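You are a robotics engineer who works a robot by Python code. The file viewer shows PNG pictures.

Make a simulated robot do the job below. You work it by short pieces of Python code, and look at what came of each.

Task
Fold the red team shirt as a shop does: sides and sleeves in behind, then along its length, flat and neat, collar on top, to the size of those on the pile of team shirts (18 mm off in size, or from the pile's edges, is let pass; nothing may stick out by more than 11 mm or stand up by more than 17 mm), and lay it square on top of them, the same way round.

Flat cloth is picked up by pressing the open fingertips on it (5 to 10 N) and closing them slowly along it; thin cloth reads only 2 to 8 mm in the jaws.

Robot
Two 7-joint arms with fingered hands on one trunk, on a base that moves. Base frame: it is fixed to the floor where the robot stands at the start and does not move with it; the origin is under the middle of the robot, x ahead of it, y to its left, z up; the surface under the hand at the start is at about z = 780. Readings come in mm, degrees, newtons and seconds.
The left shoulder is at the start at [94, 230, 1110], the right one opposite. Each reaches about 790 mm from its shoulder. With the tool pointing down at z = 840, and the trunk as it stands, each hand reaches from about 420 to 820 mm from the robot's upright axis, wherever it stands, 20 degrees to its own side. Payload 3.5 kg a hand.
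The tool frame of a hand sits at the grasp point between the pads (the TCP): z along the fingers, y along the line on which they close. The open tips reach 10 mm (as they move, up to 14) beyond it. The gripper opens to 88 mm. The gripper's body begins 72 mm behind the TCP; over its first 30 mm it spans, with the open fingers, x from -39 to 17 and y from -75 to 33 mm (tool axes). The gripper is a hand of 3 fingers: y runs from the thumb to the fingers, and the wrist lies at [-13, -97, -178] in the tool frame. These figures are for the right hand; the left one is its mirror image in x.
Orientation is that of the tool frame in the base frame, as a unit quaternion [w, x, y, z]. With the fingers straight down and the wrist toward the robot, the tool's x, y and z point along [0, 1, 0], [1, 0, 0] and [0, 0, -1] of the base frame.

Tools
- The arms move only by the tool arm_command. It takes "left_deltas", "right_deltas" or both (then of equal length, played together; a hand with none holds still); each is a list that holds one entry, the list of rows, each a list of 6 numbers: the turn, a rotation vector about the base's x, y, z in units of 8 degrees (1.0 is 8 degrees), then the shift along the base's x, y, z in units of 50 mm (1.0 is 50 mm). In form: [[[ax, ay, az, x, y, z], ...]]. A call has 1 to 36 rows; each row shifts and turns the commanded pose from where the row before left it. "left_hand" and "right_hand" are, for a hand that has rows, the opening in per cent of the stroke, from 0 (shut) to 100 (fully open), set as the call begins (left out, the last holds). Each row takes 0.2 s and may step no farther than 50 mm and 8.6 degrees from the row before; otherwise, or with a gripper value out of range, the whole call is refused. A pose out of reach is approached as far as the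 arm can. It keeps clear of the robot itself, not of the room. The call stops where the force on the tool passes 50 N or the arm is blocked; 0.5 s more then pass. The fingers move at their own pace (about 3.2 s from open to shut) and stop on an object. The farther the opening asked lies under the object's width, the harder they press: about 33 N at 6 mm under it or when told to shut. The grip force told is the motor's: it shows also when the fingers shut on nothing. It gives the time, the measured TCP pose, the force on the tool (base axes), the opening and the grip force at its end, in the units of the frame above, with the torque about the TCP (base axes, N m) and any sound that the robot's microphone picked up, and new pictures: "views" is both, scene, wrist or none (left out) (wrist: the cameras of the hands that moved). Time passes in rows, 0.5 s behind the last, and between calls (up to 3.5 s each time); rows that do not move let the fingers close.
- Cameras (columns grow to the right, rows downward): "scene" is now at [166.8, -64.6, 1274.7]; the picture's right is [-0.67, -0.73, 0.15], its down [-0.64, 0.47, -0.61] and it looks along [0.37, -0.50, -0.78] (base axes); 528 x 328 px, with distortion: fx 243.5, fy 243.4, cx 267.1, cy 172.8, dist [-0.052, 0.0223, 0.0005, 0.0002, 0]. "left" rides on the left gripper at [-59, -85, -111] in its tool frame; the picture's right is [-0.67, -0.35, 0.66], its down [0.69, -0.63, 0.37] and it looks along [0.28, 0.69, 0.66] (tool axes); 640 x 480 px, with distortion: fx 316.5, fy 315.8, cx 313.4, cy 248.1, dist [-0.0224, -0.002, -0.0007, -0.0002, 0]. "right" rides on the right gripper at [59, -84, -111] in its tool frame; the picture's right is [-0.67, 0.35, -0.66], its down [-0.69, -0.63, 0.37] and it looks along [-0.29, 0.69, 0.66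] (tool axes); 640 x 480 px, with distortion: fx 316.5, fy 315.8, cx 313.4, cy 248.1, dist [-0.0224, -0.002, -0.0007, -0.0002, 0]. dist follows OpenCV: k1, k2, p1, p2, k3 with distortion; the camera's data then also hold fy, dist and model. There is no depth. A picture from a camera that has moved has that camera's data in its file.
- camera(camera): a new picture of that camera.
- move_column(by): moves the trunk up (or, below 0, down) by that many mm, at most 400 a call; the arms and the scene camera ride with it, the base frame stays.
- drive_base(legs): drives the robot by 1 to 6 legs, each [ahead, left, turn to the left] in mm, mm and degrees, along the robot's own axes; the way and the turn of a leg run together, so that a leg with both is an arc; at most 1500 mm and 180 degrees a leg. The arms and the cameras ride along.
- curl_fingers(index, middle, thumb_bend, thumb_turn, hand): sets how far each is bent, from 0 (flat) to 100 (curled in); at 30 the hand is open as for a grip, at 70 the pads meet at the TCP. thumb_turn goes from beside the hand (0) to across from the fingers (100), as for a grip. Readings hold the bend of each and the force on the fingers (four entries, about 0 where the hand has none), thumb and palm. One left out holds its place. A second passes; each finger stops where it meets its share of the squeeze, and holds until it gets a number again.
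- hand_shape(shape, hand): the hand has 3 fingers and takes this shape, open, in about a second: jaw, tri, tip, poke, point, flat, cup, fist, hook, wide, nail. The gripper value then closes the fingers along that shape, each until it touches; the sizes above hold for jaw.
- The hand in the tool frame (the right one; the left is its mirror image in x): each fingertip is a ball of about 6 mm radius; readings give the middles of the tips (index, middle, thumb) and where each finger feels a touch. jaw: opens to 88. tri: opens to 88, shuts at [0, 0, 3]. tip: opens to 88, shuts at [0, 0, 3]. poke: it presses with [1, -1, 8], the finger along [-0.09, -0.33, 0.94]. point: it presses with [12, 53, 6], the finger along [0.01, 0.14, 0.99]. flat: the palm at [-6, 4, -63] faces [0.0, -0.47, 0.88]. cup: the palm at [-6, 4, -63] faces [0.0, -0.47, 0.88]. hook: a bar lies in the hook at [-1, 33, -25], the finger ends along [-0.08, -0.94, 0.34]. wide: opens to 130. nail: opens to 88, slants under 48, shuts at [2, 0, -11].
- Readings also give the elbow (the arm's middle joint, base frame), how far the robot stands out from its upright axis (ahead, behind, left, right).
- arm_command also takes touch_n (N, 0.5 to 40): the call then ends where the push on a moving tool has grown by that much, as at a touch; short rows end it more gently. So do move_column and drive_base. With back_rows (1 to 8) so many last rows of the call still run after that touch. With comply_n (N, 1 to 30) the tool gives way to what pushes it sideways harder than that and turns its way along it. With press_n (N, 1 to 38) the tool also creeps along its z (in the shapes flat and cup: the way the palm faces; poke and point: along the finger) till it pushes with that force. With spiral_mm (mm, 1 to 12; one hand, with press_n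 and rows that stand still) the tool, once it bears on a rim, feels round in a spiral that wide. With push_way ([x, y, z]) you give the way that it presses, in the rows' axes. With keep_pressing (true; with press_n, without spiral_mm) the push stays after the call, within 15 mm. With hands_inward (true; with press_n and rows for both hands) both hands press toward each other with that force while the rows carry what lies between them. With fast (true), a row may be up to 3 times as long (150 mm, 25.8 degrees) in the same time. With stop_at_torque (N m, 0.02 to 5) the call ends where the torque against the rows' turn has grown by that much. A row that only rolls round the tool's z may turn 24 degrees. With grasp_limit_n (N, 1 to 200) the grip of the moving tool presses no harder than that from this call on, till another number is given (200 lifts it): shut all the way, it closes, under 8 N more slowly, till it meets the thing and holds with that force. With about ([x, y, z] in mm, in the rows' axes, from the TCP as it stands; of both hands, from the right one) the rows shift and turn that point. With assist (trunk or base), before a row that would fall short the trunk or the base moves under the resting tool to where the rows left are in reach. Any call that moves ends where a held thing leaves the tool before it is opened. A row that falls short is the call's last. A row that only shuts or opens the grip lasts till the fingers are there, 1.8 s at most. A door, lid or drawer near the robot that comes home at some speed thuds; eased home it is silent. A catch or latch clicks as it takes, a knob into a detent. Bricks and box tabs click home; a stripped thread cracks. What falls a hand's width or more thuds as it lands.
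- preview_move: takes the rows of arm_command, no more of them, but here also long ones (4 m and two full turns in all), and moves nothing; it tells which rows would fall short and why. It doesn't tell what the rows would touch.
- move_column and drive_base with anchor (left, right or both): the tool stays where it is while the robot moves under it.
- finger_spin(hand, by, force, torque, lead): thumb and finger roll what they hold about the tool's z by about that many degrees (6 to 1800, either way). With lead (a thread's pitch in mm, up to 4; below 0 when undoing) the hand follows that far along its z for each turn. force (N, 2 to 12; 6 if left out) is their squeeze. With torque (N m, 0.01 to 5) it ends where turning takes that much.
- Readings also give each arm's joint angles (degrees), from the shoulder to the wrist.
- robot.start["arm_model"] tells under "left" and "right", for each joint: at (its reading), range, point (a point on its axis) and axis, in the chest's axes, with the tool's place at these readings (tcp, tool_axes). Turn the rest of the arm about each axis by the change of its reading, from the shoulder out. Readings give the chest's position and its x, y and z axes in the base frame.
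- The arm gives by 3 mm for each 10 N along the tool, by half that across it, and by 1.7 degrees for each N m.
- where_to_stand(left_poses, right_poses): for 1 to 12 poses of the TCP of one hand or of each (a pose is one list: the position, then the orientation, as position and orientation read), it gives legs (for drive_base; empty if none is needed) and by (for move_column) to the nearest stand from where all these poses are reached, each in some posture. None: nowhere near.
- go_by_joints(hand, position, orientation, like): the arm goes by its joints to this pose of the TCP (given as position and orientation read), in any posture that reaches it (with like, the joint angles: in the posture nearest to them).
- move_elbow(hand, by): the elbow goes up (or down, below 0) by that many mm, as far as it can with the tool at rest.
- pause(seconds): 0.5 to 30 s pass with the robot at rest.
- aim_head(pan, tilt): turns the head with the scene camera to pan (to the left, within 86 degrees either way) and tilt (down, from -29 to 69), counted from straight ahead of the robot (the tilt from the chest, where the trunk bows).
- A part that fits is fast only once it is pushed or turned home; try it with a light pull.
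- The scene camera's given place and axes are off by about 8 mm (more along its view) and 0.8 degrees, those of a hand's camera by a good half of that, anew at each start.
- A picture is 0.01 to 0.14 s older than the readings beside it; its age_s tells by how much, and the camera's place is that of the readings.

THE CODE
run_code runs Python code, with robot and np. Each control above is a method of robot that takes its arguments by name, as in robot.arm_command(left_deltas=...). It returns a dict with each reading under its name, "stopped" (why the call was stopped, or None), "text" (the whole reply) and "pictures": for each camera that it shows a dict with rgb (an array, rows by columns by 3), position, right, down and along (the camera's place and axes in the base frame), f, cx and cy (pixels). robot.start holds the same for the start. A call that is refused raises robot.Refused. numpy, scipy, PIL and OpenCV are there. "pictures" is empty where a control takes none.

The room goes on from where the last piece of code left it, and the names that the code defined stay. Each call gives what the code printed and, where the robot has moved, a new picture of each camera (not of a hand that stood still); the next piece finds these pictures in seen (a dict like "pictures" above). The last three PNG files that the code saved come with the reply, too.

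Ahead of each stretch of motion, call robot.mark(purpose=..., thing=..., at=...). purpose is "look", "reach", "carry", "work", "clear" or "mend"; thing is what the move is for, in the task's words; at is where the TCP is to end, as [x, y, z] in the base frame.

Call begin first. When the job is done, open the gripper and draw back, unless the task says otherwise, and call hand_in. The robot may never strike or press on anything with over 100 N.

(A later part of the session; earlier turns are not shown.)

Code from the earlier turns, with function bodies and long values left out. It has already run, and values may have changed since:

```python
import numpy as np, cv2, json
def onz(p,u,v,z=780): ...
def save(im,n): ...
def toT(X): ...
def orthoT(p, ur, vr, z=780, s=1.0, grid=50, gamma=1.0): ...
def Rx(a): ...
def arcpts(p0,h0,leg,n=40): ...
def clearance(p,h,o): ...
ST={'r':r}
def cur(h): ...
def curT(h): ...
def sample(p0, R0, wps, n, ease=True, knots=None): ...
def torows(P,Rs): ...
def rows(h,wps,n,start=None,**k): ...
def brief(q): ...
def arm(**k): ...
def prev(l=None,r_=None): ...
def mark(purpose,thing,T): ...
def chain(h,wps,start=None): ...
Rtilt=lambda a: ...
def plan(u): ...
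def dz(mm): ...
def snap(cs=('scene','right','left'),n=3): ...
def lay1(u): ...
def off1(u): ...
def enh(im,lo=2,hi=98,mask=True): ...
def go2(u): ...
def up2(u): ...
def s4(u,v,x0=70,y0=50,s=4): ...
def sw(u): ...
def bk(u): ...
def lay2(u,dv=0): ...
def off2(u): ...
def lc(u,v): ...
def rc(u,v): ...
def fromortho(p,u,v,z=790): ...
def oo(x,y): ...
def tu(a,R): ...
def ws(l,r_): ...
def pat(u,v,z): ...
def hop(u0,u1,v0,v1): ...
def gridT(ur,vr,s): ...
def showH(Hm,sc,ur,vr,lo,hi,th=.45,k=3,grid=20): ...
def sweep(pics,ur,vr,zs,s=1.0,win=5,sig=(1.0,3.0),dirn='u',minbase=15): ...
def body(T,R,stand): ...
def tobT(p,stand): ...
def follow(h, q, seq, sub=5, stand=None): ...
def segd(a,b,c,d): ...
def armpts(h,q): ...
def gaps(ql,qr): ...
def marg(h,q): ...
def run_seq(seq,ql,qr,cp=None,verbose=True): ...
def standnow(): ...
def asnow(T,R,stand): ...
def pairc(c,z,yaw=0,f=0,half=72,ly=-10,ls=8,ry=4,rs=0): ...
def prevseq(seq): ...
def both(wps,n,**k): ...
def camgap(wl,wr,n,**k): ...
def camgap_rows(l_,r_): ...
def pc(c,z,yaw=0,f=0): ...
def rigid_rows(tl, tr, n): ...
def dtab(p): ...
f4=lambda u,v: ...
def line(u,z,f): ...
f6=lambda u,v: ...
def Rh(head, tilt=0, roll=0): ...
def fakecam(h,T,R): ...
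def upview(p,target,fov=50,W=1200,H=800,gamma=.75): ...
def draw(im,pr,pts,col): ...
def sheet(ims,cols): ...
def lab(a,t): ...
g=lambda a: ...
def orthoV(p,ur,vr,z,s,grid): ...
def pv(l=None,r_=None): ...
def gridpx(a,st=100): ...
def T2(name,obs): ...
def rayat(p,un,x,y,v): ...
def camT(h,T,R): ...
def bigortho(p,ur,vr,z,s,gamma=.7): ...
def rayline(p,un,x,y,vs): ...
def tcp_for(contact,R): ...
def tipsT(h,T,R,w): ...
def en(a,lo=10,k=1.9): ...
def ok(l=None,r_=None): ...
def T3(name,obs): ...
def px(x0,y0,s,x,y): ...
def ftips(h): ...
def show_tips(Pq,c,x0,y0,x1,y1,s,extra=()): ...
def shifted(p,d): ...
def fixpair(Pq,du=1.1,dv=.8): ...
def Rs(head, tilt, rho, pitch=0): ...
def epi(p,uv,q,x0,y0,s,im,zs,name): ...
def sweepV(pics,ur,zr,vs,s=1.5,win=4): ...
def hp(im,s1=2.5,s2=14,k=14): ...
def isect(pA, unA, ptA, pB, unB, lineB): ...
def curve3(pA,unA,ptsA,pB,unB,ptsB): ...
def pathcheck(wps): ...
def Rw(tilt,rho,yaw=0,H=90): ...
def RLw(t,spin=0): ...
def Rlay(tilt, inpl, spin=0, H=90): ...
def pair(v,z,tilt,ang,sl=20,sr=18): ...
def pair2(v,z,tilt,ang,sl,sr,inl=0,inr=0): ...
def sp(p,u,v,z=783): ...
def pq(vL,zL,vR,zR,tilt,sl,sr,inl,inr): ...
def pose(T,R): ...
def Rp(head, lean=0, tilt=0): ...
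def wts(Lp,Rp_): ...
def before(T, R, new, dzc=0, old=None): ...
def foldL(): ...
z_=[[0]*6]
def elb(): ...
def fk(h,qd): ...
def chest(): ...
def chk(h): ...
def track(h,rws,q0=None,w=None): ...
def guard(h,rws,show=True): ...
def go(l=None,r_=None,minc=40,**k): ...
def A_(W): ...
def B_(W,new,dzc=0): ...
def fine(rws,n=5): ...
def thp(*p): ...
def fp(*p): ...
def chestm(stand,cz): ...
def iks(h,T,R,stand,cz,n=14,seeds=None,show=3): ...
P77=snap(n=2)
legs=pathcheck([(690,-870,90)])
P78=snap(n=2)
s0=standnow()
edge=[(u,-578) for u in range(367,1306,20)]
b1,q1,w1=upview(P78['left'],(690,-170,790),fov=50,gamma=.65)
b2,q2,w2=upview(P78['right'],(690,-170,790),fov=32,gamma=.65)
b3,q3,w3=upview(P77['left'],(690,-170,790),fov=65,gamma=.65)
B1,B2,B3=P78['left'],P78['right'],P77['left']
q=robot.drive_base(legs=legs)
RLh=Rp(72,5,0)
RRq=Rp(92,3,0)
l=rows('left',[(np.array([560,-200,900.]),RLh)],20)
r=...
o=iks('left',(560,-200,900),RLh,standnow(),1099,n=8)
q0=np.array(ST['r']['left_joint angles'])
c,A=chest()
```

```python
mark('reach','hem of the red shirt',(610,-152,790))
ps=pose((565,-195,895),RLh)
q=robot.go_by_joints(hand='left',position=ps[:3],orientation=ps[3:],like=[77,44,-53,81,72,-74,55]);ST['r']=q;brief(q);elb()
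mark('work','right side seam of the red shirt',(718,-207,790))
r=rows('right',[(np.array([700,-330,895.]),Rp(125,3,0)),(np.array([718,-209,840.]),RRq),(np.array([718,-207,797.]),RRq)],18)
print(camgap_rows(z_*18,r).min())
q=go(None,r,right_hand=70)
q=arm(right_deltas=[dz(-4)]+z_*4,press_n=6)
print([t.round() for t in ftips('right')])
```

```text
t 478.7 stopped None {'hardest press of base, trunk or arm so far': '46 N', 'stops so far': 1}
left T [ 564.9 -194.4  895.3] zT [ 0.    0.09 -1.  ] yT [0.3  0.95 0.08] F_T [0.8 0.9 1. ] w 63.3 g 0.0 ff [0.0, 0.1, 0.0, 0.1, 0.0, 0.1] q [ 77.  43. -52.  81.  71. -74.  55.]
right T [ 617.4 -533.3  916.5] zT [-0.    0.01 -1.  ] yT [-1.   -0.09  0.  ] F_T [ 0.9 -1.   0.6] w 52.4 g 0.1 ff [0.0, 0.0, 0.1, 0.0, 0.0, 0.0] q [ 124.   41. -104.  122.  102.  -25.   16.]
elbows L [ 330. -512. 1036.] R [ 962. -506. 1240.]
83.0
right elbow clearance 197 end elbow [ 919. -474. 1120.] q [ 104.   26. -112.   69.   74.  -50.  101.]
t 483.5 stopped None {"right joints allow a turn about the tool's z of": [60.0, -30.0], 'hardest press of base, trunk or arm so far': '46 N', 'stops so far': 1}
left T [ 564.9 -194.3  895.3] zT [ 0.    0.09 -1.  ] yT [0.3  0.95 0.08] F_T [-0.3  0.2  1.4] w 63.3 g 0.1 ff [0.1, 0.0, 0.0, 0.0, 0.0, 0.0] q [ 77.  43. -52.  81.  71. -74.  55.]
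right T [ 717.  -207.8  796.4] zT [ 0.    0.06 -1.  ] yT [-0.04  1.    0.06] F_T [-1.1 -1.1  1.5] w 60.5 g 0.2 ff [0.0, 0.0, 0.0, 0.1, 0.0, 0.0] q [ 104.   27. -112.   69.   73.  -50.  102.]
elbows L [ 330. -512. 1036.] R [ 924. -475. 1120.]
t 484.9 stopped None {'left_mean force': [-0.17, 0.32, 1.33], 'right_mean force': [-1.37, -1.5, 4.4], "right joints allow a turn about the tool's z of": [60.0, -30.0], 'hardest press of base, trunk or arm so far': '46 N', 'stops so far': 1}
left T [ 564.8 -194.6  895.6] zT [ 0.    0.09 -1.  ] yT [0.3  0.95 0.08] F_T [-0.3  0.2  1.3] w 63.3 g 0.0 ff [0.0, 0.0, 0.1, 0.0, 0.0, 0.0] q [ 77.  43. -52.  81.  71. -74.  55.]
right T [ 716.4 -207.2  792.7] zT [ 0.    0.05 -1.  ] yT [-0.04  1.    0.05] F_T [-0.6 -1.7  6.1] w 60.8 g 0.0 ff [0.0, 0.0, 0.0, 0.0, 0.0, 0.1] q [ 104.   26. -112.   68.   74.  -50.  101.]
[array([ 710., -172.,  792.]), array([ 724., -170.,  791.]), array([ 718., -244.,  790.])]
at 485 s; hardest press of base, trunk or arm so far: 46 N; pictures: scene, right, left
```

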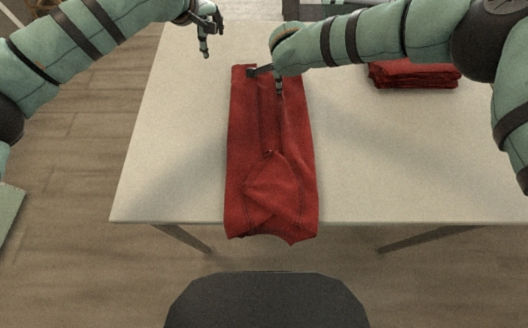

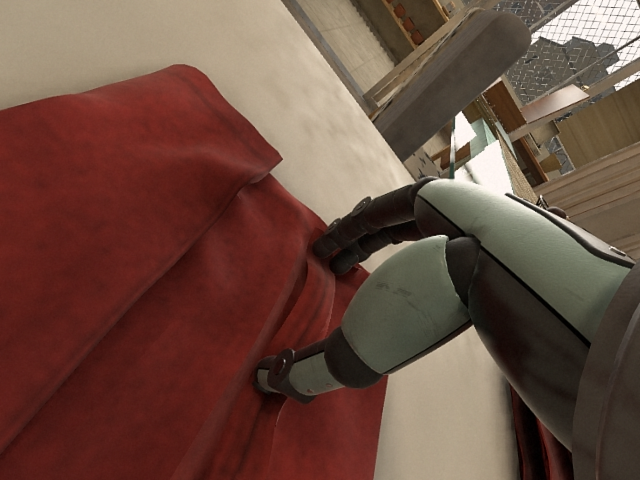

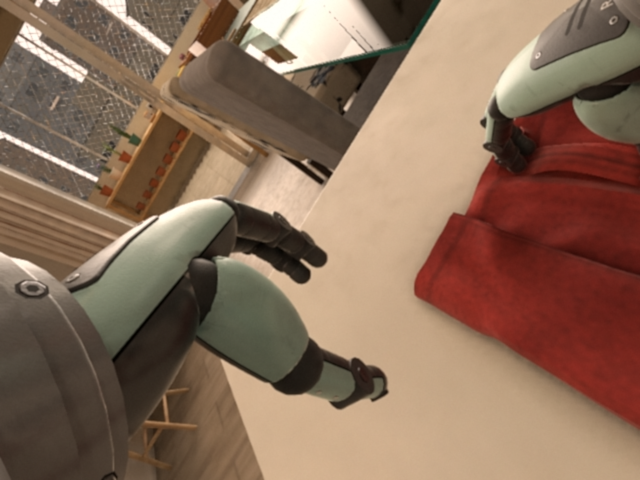

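```python
RLh=Rlay(0,-10,-8);RRh=Rlay(0,10,8)
print([toT(RLh[:,i]).round(2) for i in range(3)],[toT(RRh[:,i]).round(2) for i in range(3)])
mark('reach','hem of the red shirt',(755,-149,790))
l=rows('left',[(np.array([606,-155,835.]),RLh),(np.array([612,-152,808.]),RLh)],10)
r=rows('right',[(curT('right')+np.array([1,2,28]),cur('right')[1]),(np.array([752,-158,832.]),RRh),(np.array([756,-149,808.]),RRh)],10)
print(camgap_rows(l,r))
q=go(l,r,left_hand=34,right_hand=70)
P79=snap(n=2)
print([t.round() for t in ftips('left')],[t.round() for t in ftips('right')])
b1,q1,w1=upview(P79['left'],(650,-160,790),fov=80,gamma=.65)
b2,q2,w2=upview(P79['right'],(720,-160,790),fov=80,gamma=.65)
save(b1,'a.png');save(b2,'b.png')
```

```text
[array([-0.98,  0.14, -0.17]), array([0.14, 0.99, 0.  ]), array([ 0.17, -0.02, -0.98])] [array([-0.98, -0.14,  0.17]), array([-0.14,  0.99, -0.  ]), array([-0.17, -0.02, -0.98])]
[112.  99.  85.  79.  79.  83.  90.  92.  91.  91.]
left elbow clearance 145 end elbow [ 414. -495. 1004.] q [ 78.  26. -53.  50.  70. -60.  50.]
right elbow clearance 184 end elbow [ 945. -476. 1081.] q [ 95.  29. -99.  48.  99. -37.  52.]
t 488.1 stopped None {"left joints allow a turn about the tool's z of": [30.0, -50.0], "right joints allow a turn about the tool's z of": [40.0, -30.0], 'hardest press of base, trunk or arm so far': '46 N', 'stops so far': 1}
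left T [ 612.3 -152.7  807.3] zT [ 0.17 -0.03 -0.99] yT [ 0.15  0.99 -0.  ] F_T [-0.2  0.6 -0.3] w 30.2 g 0.1 ff [0.1, 0.0, 0.0, 0.0, 0.0, 0.1] q [ 77.  26. -52.  50.  69. -60.  49.]
right T [ 755.8 -149.1  806.2] zT [-0.17 -0.02 -0.99] yT [-0.13  0.99  0.  ] F_T [-1.1 -1.4  1.7] w 61.3 g 0.0 ff [0.0, 0.0, 0.0, 0.1, 0.1, 0.0] q [ 95.  29. -98.  49.  97. -38.  54.]
elbows L [ 416. -497. 1004.] R [ 949. -478. 1080.]
[array([ 621., -133.,  805.]), array([ 607., -130.,  802.]), array([ 609., -175.,  805.])] [array([ 745., -115.,  805.]), array([ 759., -111.,  801.]), array([ 760., -187.,  804.])]
at 488 s; hardest press of base, trunk or arm so far: 46 N; pictures: scene, right, left, a.png, b.png
```

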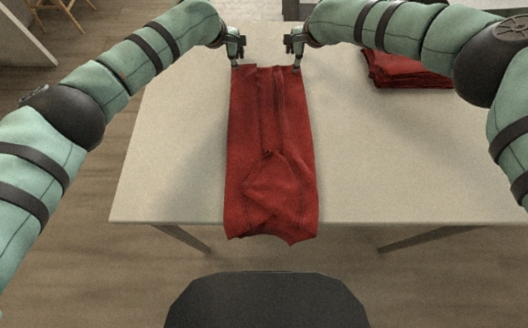

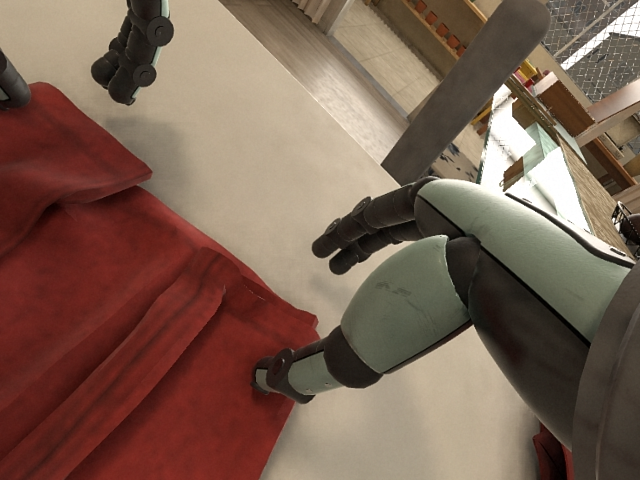

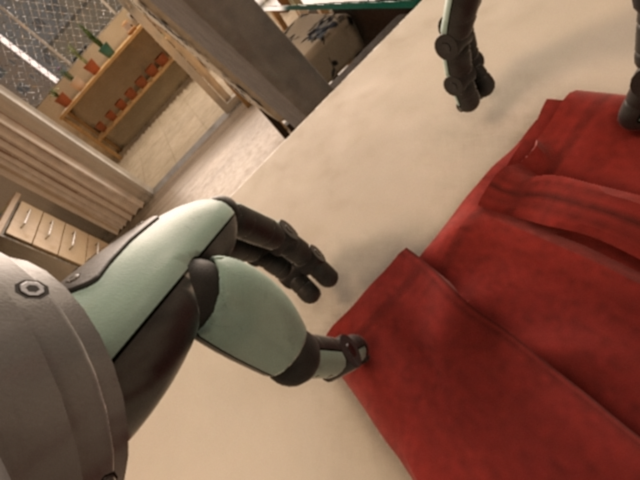

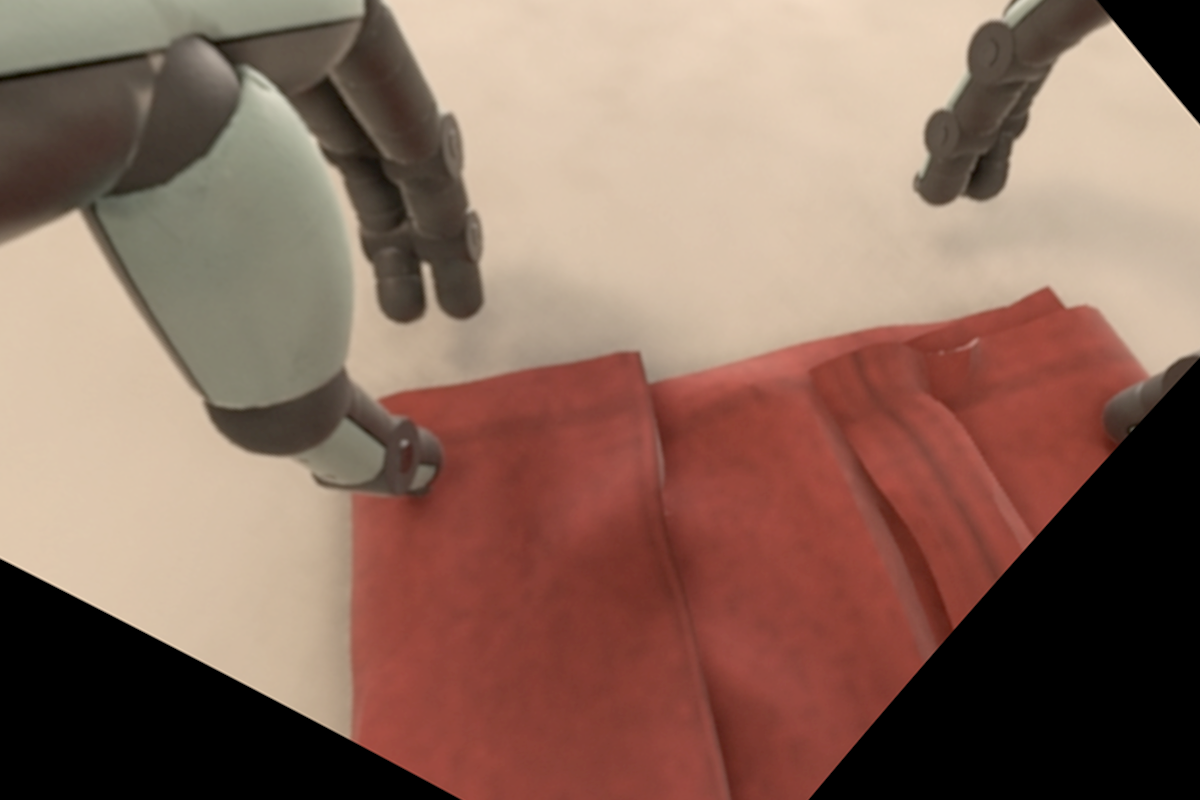

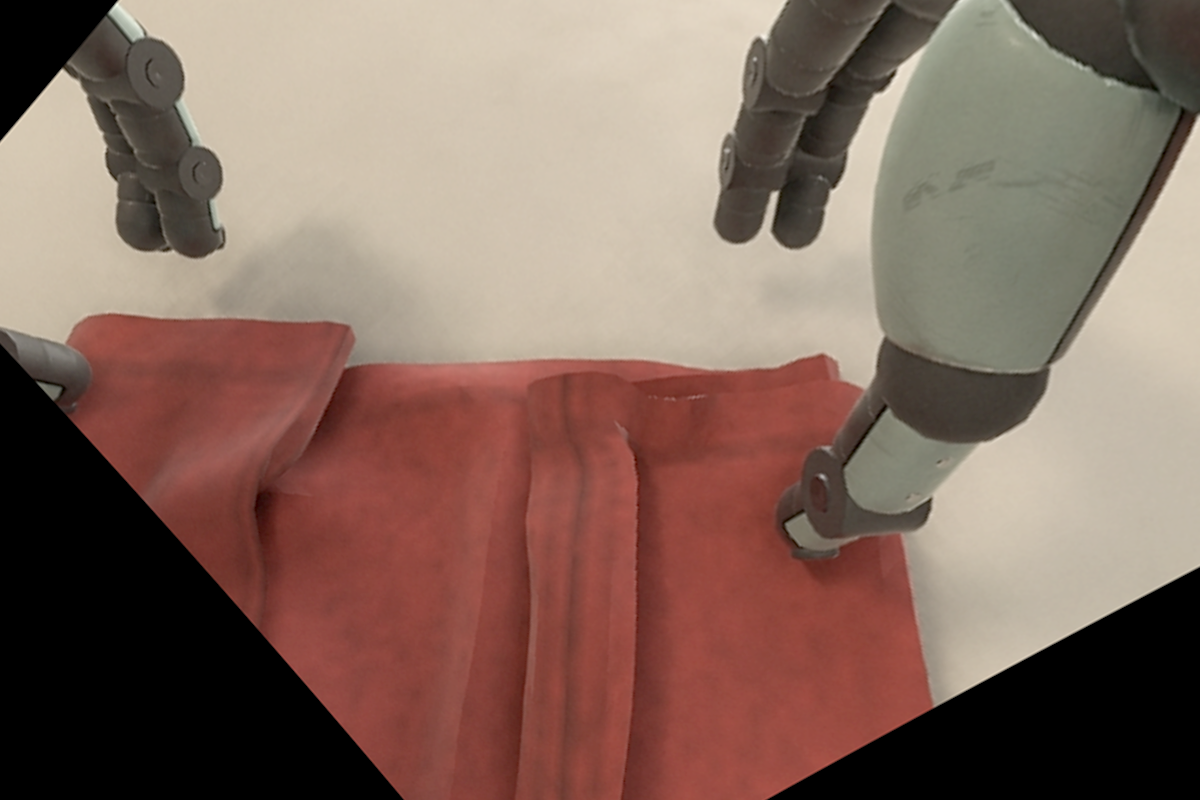

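```python
B1,B2=P79['left'],P79['right']
T2('L flap inner corner',[(B1,w1,638,352),(B2,w2,350,325)])
T2('R under corner',[(B1,w1,1049,287),(B2,w2,824,354)])
T2('R seam end',[(B1,w1,856,352),(B2,w2,565,374)])
T2('L index tip',[(B1,w1,460,296),(B2,w2,192,230)])
T2('R index tip',[(B1,w1,940,182),(B2,w2,738,218)])
print(ftips('left')[0].round(1),ftips('right')[0].round(1))
for x,y in [(90,316),(160,317),(250,321)]: print('L hem z800',toT(onz(B2,*w2(x,y),z=800)).round())
for x,y in [(400,393),(480,381),(560,366)]: print('L hem z800 (L cam)',toT(onz(B1,*w1(x,y),z=800)).round())
for x,y in [(720,393),(780,385),(830,379)]: print('R hem z795',toT(onz(B2,*w2(x,y),z=795)).round())
for x,y in [(990,333),(1040,315),(1085,305)]: print('R hem z795 (L cam)',toT(onz(B1,*w1(x,y),z=795)).round())
P79s=orthoT(P79['scene'],(520,900),(-680,-100),z=788,s=1.7);save(en(P79s,5,1.5),'c.png')
```

```text
L flap inner corner [ 660.9 -148.9  792.6] [0.3, 0.3]
R under corner [ 767.7 -145.   794.7] [0.0, 0.0]
R seam end [ 712.2 -158.   795.4] [0.2, 0.2]
L index tip [ 619.5 -132.   800.5] [0.3, 0.3]
R index tip [ 746.8 -114.5  804. ] [0.5, 0.5]
[ 620.9 -133.1  805.2] [ 745.3 -114.5  804.7]
L hem z800 [ 608. -159.  800.]
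L hem z800 [ 623. -157.  800.]
L hem z800 [ 643. -156.  800.]
L hem z800 (L cam) [ 605. -158.  800.]
L hem z800 (L cam) [ 623. -157.  800.]
L hem z800 (L cam) [ 641. -156.  800.]
R hem z795 [ 745. -158.  795.]
R hem z795 [ 758. -155.  795.]
R hem z795 [ 769. -152.  795.]
R hem z795 (L cam) [ 747. -157.  795.]
R hem z795 (L cam) [ 761. -153.  795.]
R hem z795 (L cam) [ 774. -152.  795.]
at 488 s; hardest press of base, trunk or arm so far: 46 N; pictures: c.png
```

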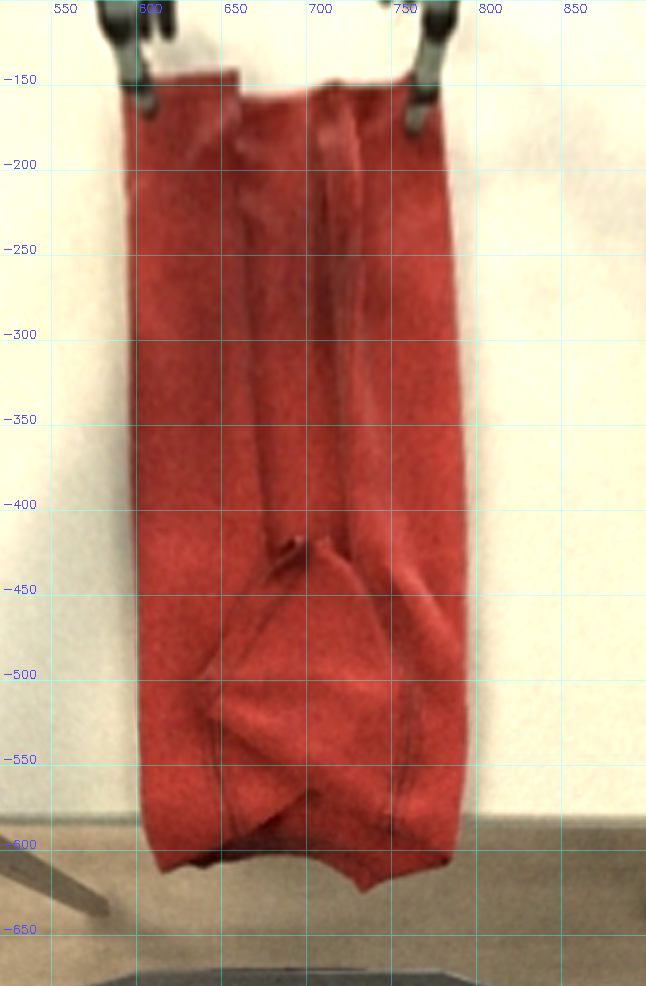

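```python
l=rows('left',[(np.array([611,-152.5,798.]),RLh)],5);r=rows('right',[(np.array([756,-151,805.]),RRh),(np.array([757,-151,798.]),RRh)],5,ease=False,knots=[0,.7,1])
q=go(l,r,left_hand=34,right_hand=34)
q=arm(left_deltas=[dz(-3),dz(-3)]+z_*5,right_deltas=[dz(-3),dz(-3)]+z_*5,press_n=5)
print([t.round() for t in ftips('left')],[t.round() for t in ftips('right')])
```

```text
left elbow clearance 137 end elbow [ 415. -496.  999.] q [ 77.  25. -52.  49.  69. -59.  49.]
right elbow clearance 175 end elbow [ 947. -476. 1075.] q [ 94.  29. -98.  48.  97. -37.  53.]
t 489.6 stopped None {"left joints allow a turn about the tool's z of": [30.0, -50.0], "right joints allow a turn about the tool's z of": [40.0, -30.0], 'hardest press of base, trunk or arm so far': '46 N', 'stops so far': 1}
left T [ 611.5 -152.4  798.6] zT [ 0.18 -0.03 -0.98] yT [ 0.14  0.99 -0.  ] F_T [ 0.4 -0.1  2.5] w 30.2 g 0.0 ff [0.1, 0.0, 0.1, 0.0, 0.0, 0.1] q [ 77.  25. -52.  49.  69. -59.  49.]
right T [ 757.3 -151.   797.9] zT [-0.17 -0.03 -0.98] yT [-0.14  0.99 -0.  ] F_T [-1.6 -1.1  2.1] w 30.5 g 0.0 ff [0.1, 0.0, 0.0, 0.0, 0.0, 0.1] q [ 94.  29. -98.  48.  96. -37.  53.]
elbows L [ 417. -498. 1000.] R [ 950. -479. 1075.]
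t 491.3 stopped None {'left_mean force': [1.11, 0.49, 3.45], 'right_mean force': [-0.61, -1.46, 3.66], "left joints allow a turn about the tool's z of": [30.0, -40.0], "right joints allow a turn about the tool's z of": [40.0, -10.0], 'hardest press of base, trunk or arm so far': '46 N', 'stops so far': 1}
left T [ 611.1 -153.2  792.6] zT [ 0.18 -0.03 -0.98] yT [ 0.14  0.99 -0.  ] F_T [1.1 1.  4.6] w 30.2 g 0.0 ff [0.0, 0.0, 0.1, 0.1, 0.0, 0.1] q [ 76.  24. -52.  48.  69. -58.  48.]
right T [ 757.2 -151.6  792.2] zT [-0.17 -0.03 -0.99] yT [-0.14  0.99 -0.  ] F_T [-0.5 -2.2  5.4] w 28.8 g 0.0 ff [0.0, 0.1, 0.0, 0.0, 0.1, 0.1] q [ 93.  28. -97.  47.  97. -37.  51.]
[array([ 619., -134.,  791.]), array([ 606., -131.,  787.]), array([ 609., -175.,  790.])] [array([ 749., -131.,  790.]), array([ 762., -130.,  788.]), array([ 760., -173.,  789.])]
at 491 s; hardest press of base, trunk or arm so far: 46 N; pictures: scene, right, left
```

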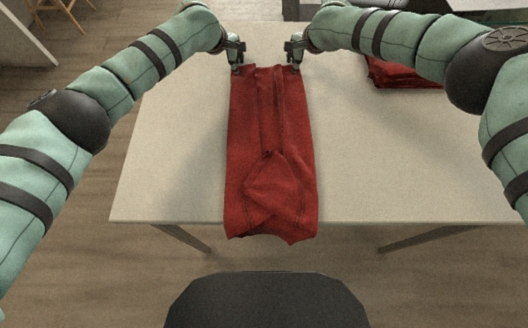

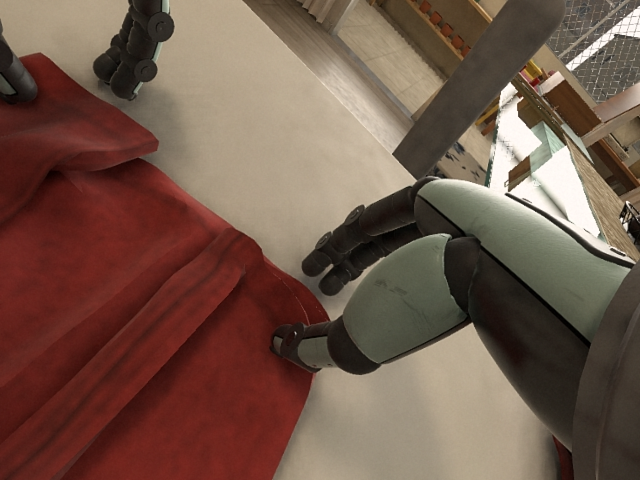

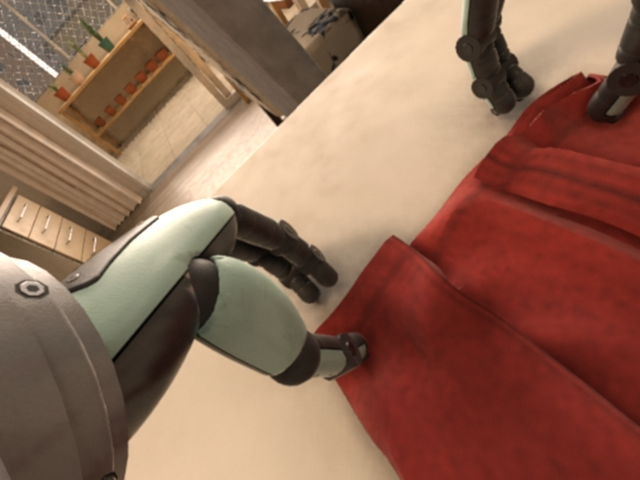

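```python
def ystep(h,d): return [0,0,0]+list(cur(h)[1][:,1]*d/50)
q=arm(left_deltas=[ystep('left',-2.4)]*5+z_*3,right_deltas=[ystep('right',-2.4)]*5+z_*3,press_n=5,left_hand=0,right_hand=0)
P80=snap(n=2)
b1,q1,w1=upview(P80['left'],(650,-160,790),fov=80,gamma=.65)
b2,q2,w2=upview(P80['right'],(720,-160,790),fov=80,gamma=.65)
save(b1,'a.png');save(b2,'b.png');save(en(orthoT(P80['scene'],(520,900),(-680,-100),z=788,s=1.7),5,1.5),'c.png')
```

```text
t 493.4 stopped None {'left_mean force': [1.2, 0.47, 5.3], 'right_mean force': [0.33, 0.08, 5.47], "left joints allow a turn about the tool's z of": [40.0, -50.0], "right joints allow a turn about the tool's z of": [50.0, -10.0], 'hardest press of base, trunk or arm so far': '46 N', 'stops so far': 1}
left T [ 610.4 -164.4  793.3] zT [ 0.18 -0.03 -0.98] yT [ 0.14  0.99 -0.  ] F_T [1.4 0.4 3.9] w 0.0 g 32.8 ff [0.1, 0.0, 0.0, 0.1, 0.0, 0.1] q [ 75.  27. -52.  54.  67. -60.  52.]
right T [ 758.9 -164.3  792.6] zT [-0.17 -0.02 -0.99] yT [-0.14  0.99  0.  ] F_T [ 1.4 -0.1  4.4] w 0.0 g 33.2 ff [0.0, 0.1, 0.0, 0.0, 0.0, 0.1] q [  94.   32. -100.   54.   92.  -36.   59.]
at 495 s; hardest press of base, trunk or arm so far: 46 N; pictures: scene, right, left, a.png, b.png, c.png
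```

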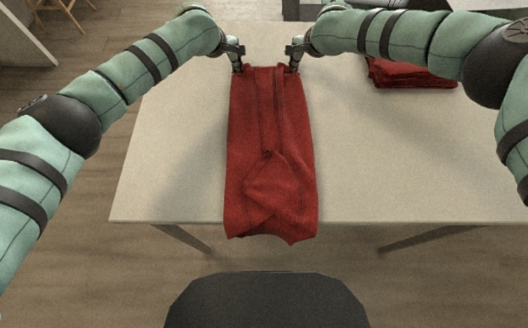

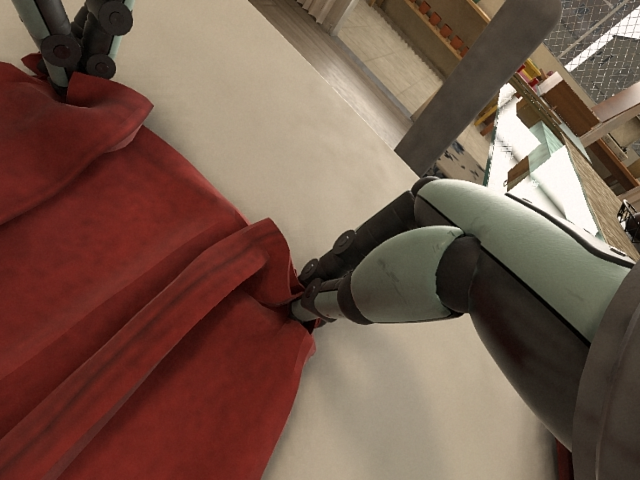

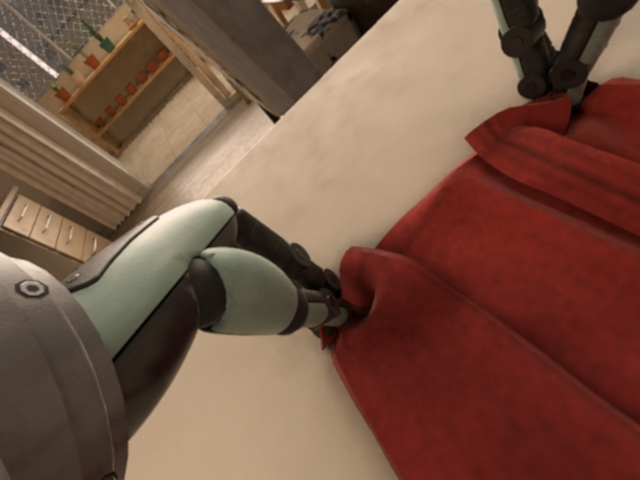

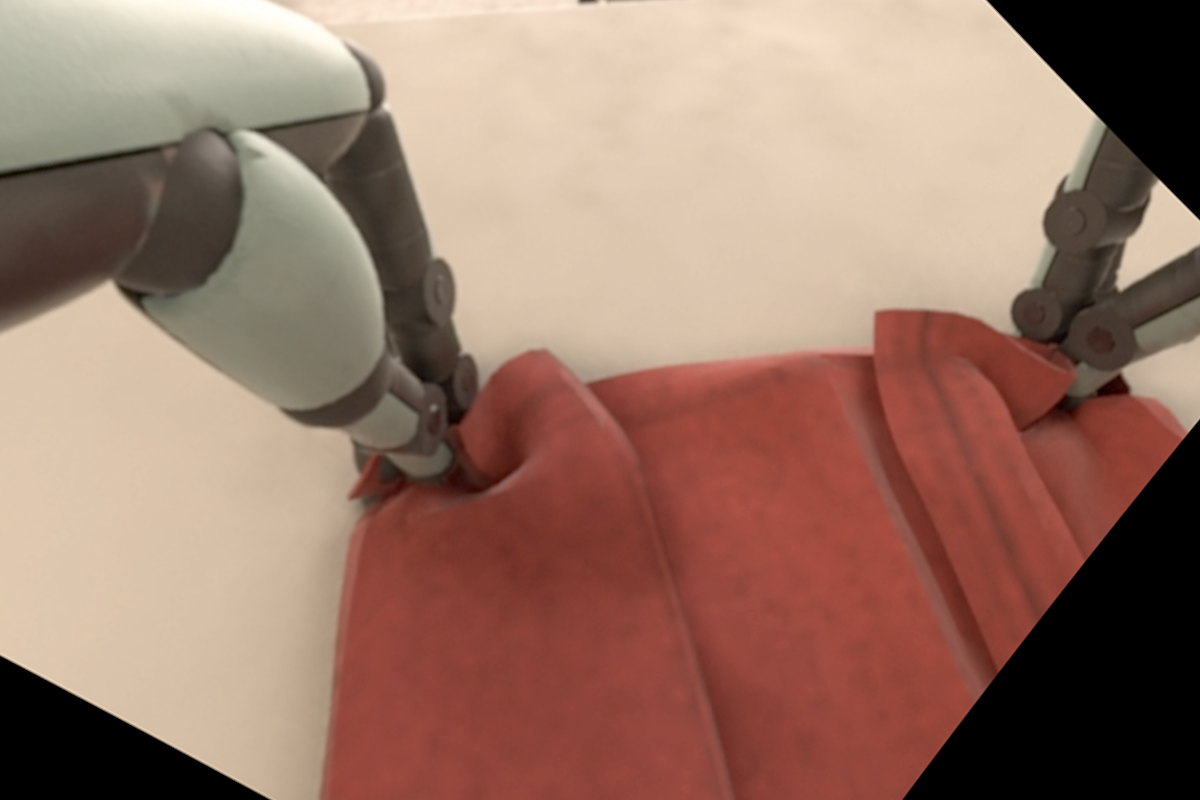

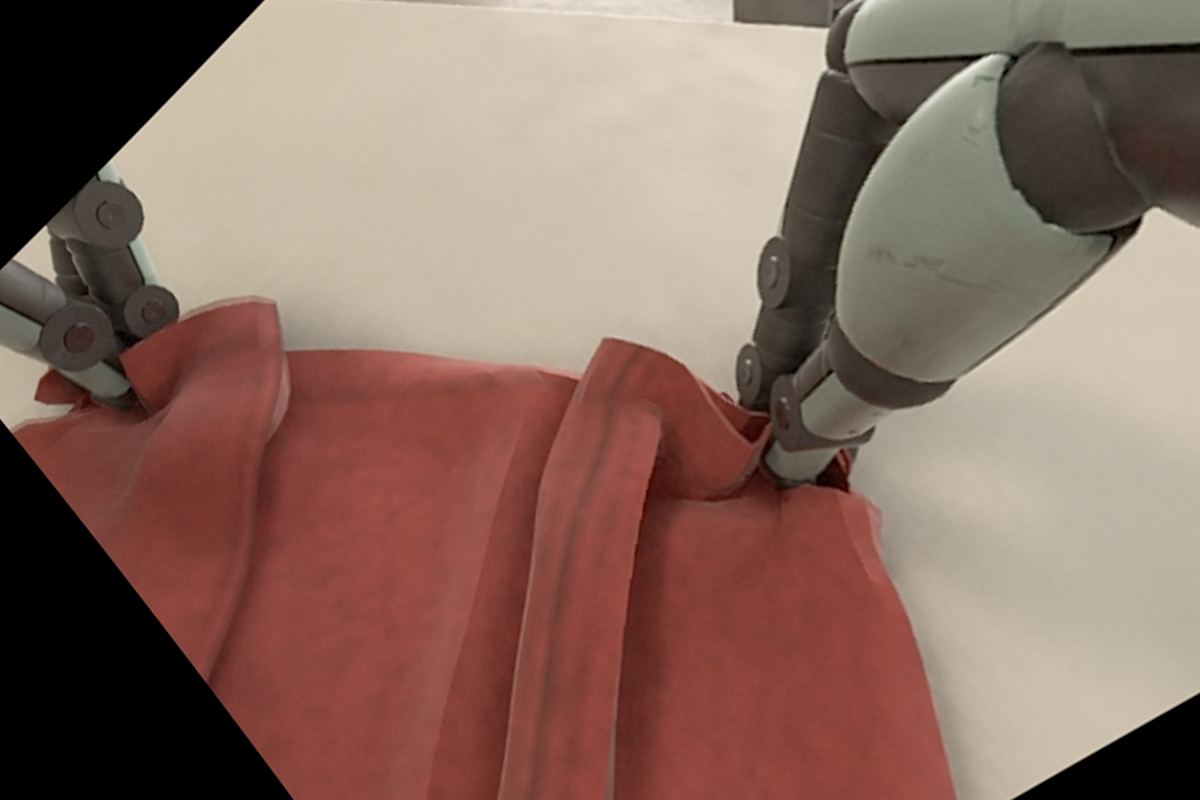

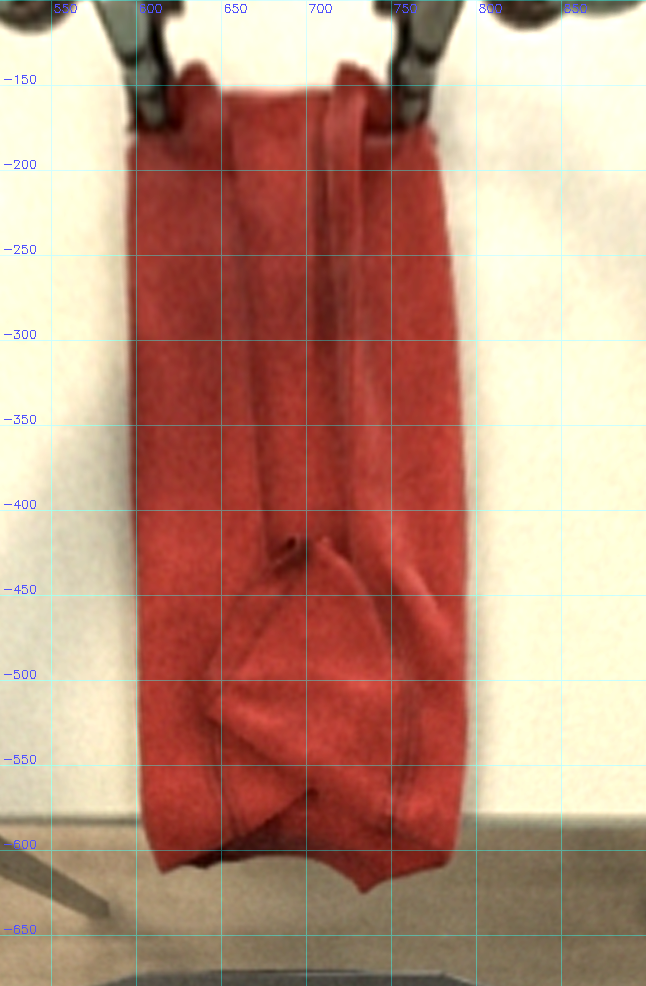

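```python
qL=np.array(ST['r']['left_joint angles']);
for sv,cz in [(-1023,1099),(-1080,1099),(-1130,1099),(-1023,1200),(-1080,1200)]:
    print(sv,cz)
    for T_,R_ in [((623,-604,810),Rlay(40,-10,-8)),((625,-635,790),Rlay(50,-15,0))]:
        iks('left',T_,R_,(690,sv,90),cz,seeds=[qL,[60,70,-60,120,30,-70,90],[40,50,-40,120,10,-50,70]],show=2)
```

```text
-1023 1099
   left err 0.0 marg 12 [  9.  26. -45. 132. -22. -65.  73.] elbow [ 338. -941.  810.]
   left err 0.0 marg 11 [ 18.  34. -55. 133. -20. -76.  89.] elbow [ 304. -888.  832.]
   left err 0.0 marg 18 [  1.  28. -52. 126. -58. -54. 102.] elbow [ 326. -983.  816.]
   left err 0.0 marg 18 [ 13.  36. -63. 126. -50. -71. 113.] elbow [ 296. -923.  831.]
-1080 1099
   left err 0.0 marg 19 [ 26.  34. -51. 125. -14. -72.  88.] elbow [ 309. -904.  841.]
   left err 0.0 marg 24 [  8.  25. -46. 120. -50. -50.  98.] elbow [  340. -1002.   809.]
   left err 0.0 marg 23 [ 20.  35. -58. 121. -43. -67. 113.] elbow [ 303. -940.  833.]
-1130 1099
   left err 0.0 marg 27 [ 33.  35. -50. 117. -10. -68.  90.] elbow [ 312. -915.  857.]
   left err 0.0 marg 26 [ 43.  41. -61. 118.  -7. -75. 105.] elbow [ 295. -877.  895.]
   left err 0.0 marg 30 [ 25.  34. -55. 114. -40. -63. 112.] elbow [ 312. -959.  837.]
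-1023 1200
   left err 0.0 marg 33 [ 14.  32. -61. 111. -37. -62. 105.] elbow [ 312. -908.  933.]
   left err 0.0 marg 38 [  9.  30. -66. 101. -65. -65. 134.] elbow [ 322. -939.  924.]
-1080 1200
   left err 0.0 marg 41 [ 19.  29. -56. 103. -35. -55. 101.] elbow [ 329. -938.  933.]
   left err 0.0 marg 42 [ 10.  25. -55.  95. -69. -52. 130.] elbow [ 347. -987.  914.]
at 495 s; hardest press of base, trunk or arm so far: 46 N; pictures: none, as the robot has not moved
```

```python
mark('work','hem of the red shirt, folded up to the shoulders',(772,-604,812))
def both_(pts,n,du=(0,0),ori=(10,8),**k):
    l=rows('left',[(np.array([610.5+s,v,z]),Rlay(t,-ori[0],-ori[1])) for s,v,z,t in pts],n,**k)
    r=rows('right',[(np.array([759+s,v,z]),Rlay(t,ori[0],ori[1])) for s,v,z,t in pts],n,**k)
    return l,r
l,r=both_([(0,-172,815,0),(1,-205,868,4),(4,-285,925,14)],12)
q=go(l,r)
P81=snap(n=2)
b1,q1,w1=upview(P81['left'],(670,-280,880),fov=100,gamma=.65)
b2,q2,w2=upview(P81['right'],(700,-280,880),fov=100,gamma=.65)
save(b1,'a.png');save(b2,'b.png')
```

```text
left elbow clearance 134 end elbow [ 301. -533. 1011.] q [ 69.  47. -49. 111.  59. -87.  91.]
right elbow clearance 179 end elbow [1062. -521. 1183.] q [ 108.   58. -100.  112.   55.  -59.  115.]
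t 498.1 stopped None {"left joints allow a turn about the tool's z of": [290.0, -50.0], "right joints allow a turn about the tool's z of": [60.0, -360.0], 'hardest press of base, trunk or arm so far': '46 N', 'stops so far': 1}
left T [ 614.4 -284.9  922. ] zT [ 0.17  0.22 -0.96] yT [0.14 0.96 0.24] F_T [-0.1  0.2  1. ] w 0.0 g 32.6 ff [0.1, 0.0, 0.0, 0.0, 0.1, 0.1] q [ 69.  47. -49. 111.  59. -87.  92.]
right T [ 763.  -283.8  923.7] zT [-0.18  0.21 -0.96] yT [-0.14  0.96  0.23] F_T [ 0.2 -1.8  1.2] w 0.0 g 33.0 ff [0.0, 0.0, 0.1, 0.1, 0.0, 0.0] q [107.  58. -99. 112.  55. -59. 115.]
elbows L [ 303. -534. 1010.] R [1066. -522. 1179.]
at 499 s; hardest press of base, trunk or arm so far: 46 N; pictures: scene, right, left, a.png, b.png
```

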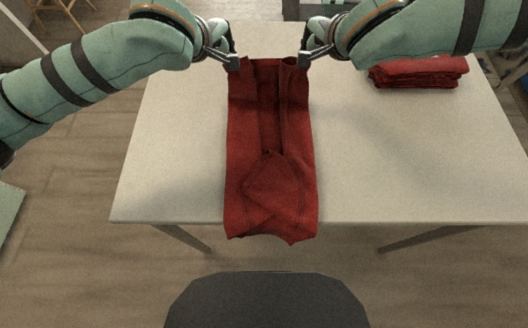

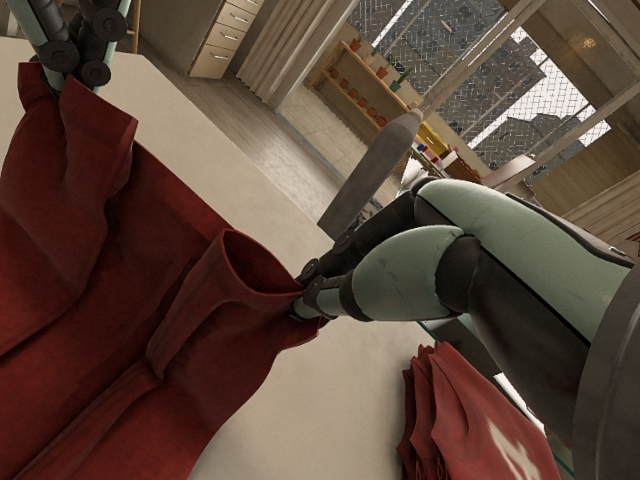

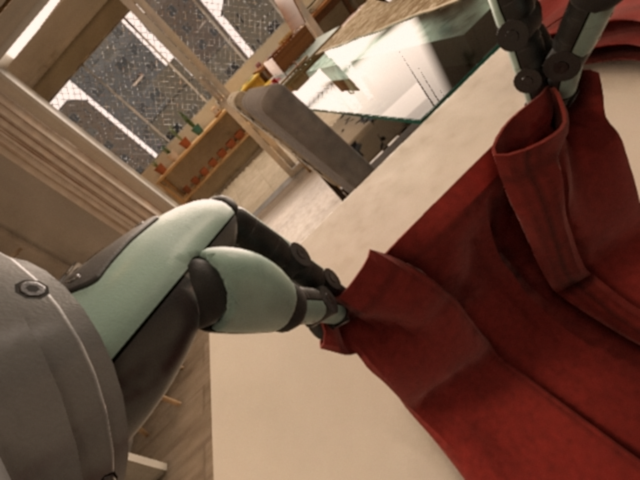

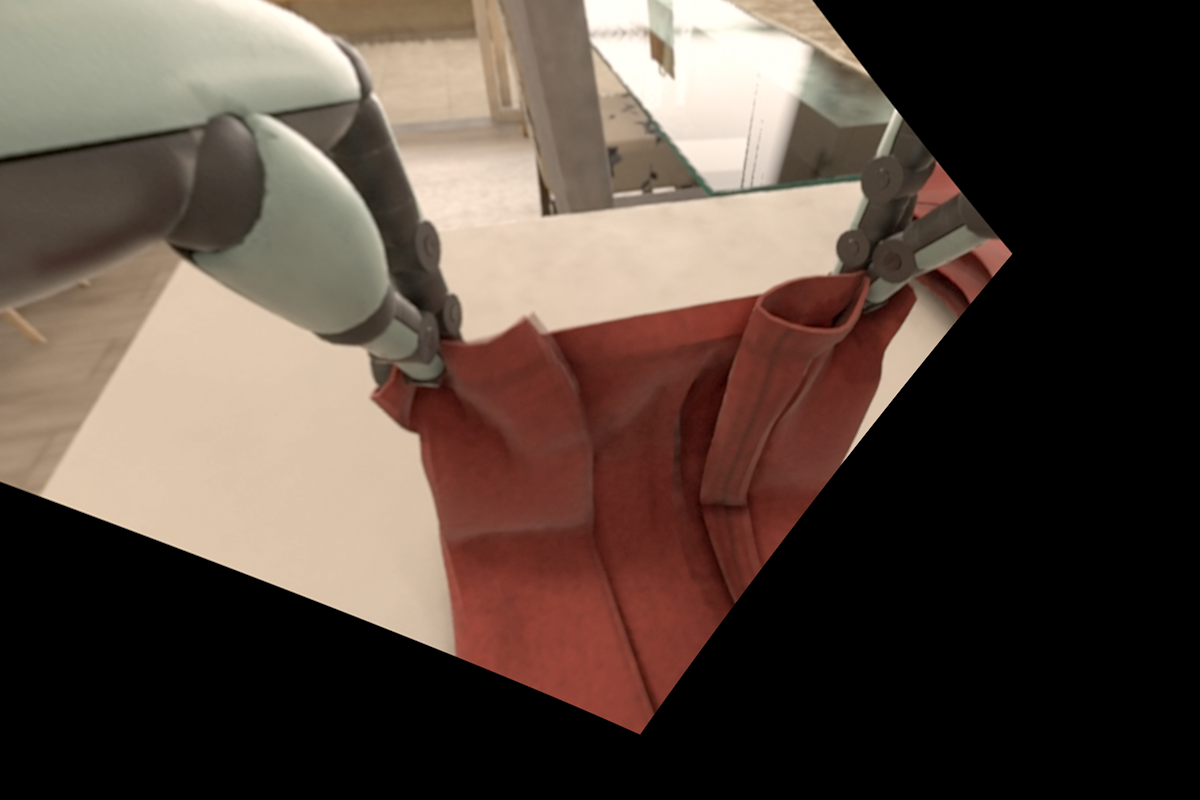

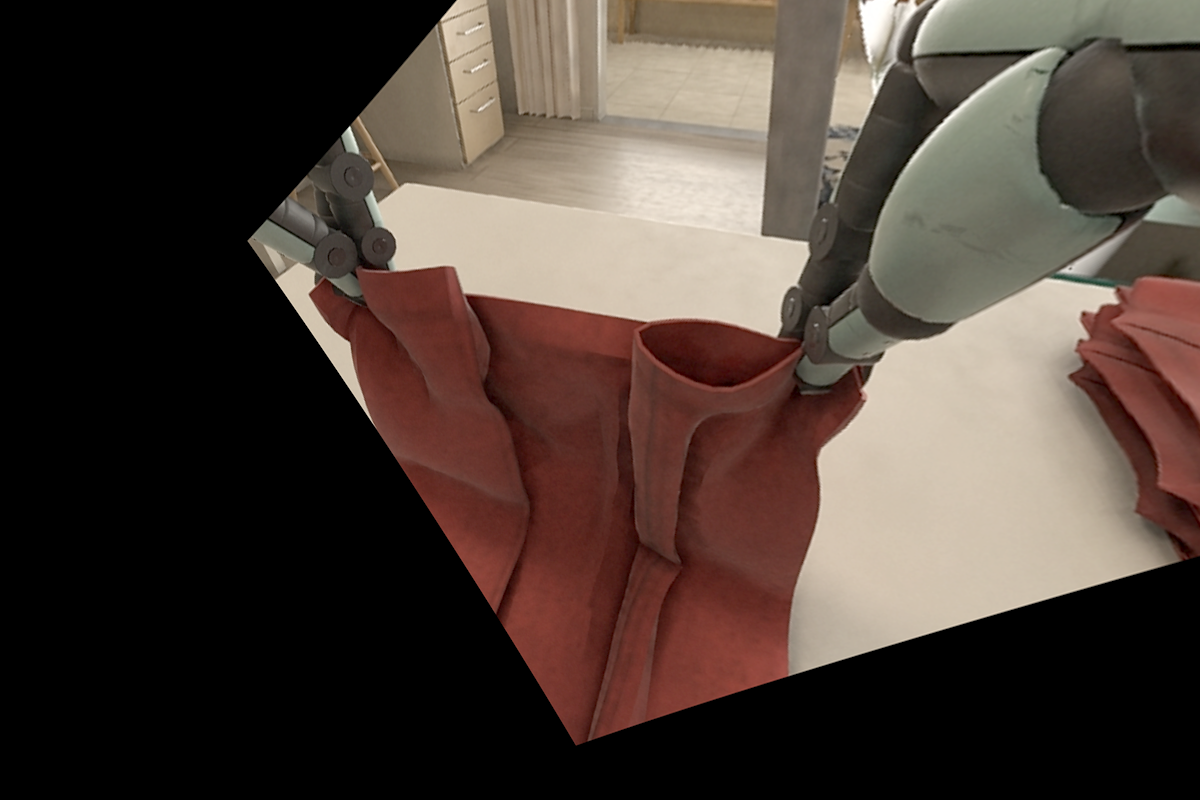

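```python
q=robot.drive_base(legs=[[-200,-6,0]],touch_n=25);ST['r']=q;brief(q);print(standnow());elb()
P82=snap(n=2)
b1,q1,w1=upview(P82['left'],(690,-500,830),fov=110,gamma=.65)
b2,q2,w2=upview(P82['right'],(700,-500,830),fov=110,gamma=.65)
save(b1,'a.png');save(b2,'b.png');save(en(orthoT(P82['scene'],(520,900),(-680,-300),z=788,s=2.4),5,1.5),'c.png')
```

```text
t 507.6 stopped None {'hardest press of base, trunk or arm so far': '46 N', 'stops so far': 1}
left T [ 620.5 -483.5  921.6] zT [ 0.17  0.22 -0.96] yT [0.14 0.96 0.24] F_T [ 0.9 -0.7  0.1] w 0.0 g 33.2 ff [0.1, 0.0, 0.0, 0.0, 0.0, 0.0] q [ 69.  47. -49. 111.  59. -87.  91.]
right T [ 769.2 -482.6  922.8] zT [-0.18  0.21 -0.96] yT [-0.14  0.96  0.24] F_T [-0.6 -0.9  1.2] w 0.0 g 33.7 ff [0.1, 0.0, 0.0, 0.1, 0.0, 0.1] q [107.  58. -99. 112.  55. -59. 115.]
(np.float64(690.3417270216121), np.float64(-1075.5255226784802), 90.10000000000001)
elbows L [ 309. -734. 1010.] R [1073. -721. 1178.]
at 509 s; hardest press of base, trunk or arm so far: 46 N; pictures: scene, right, left, a.png, b.png, c.png
```

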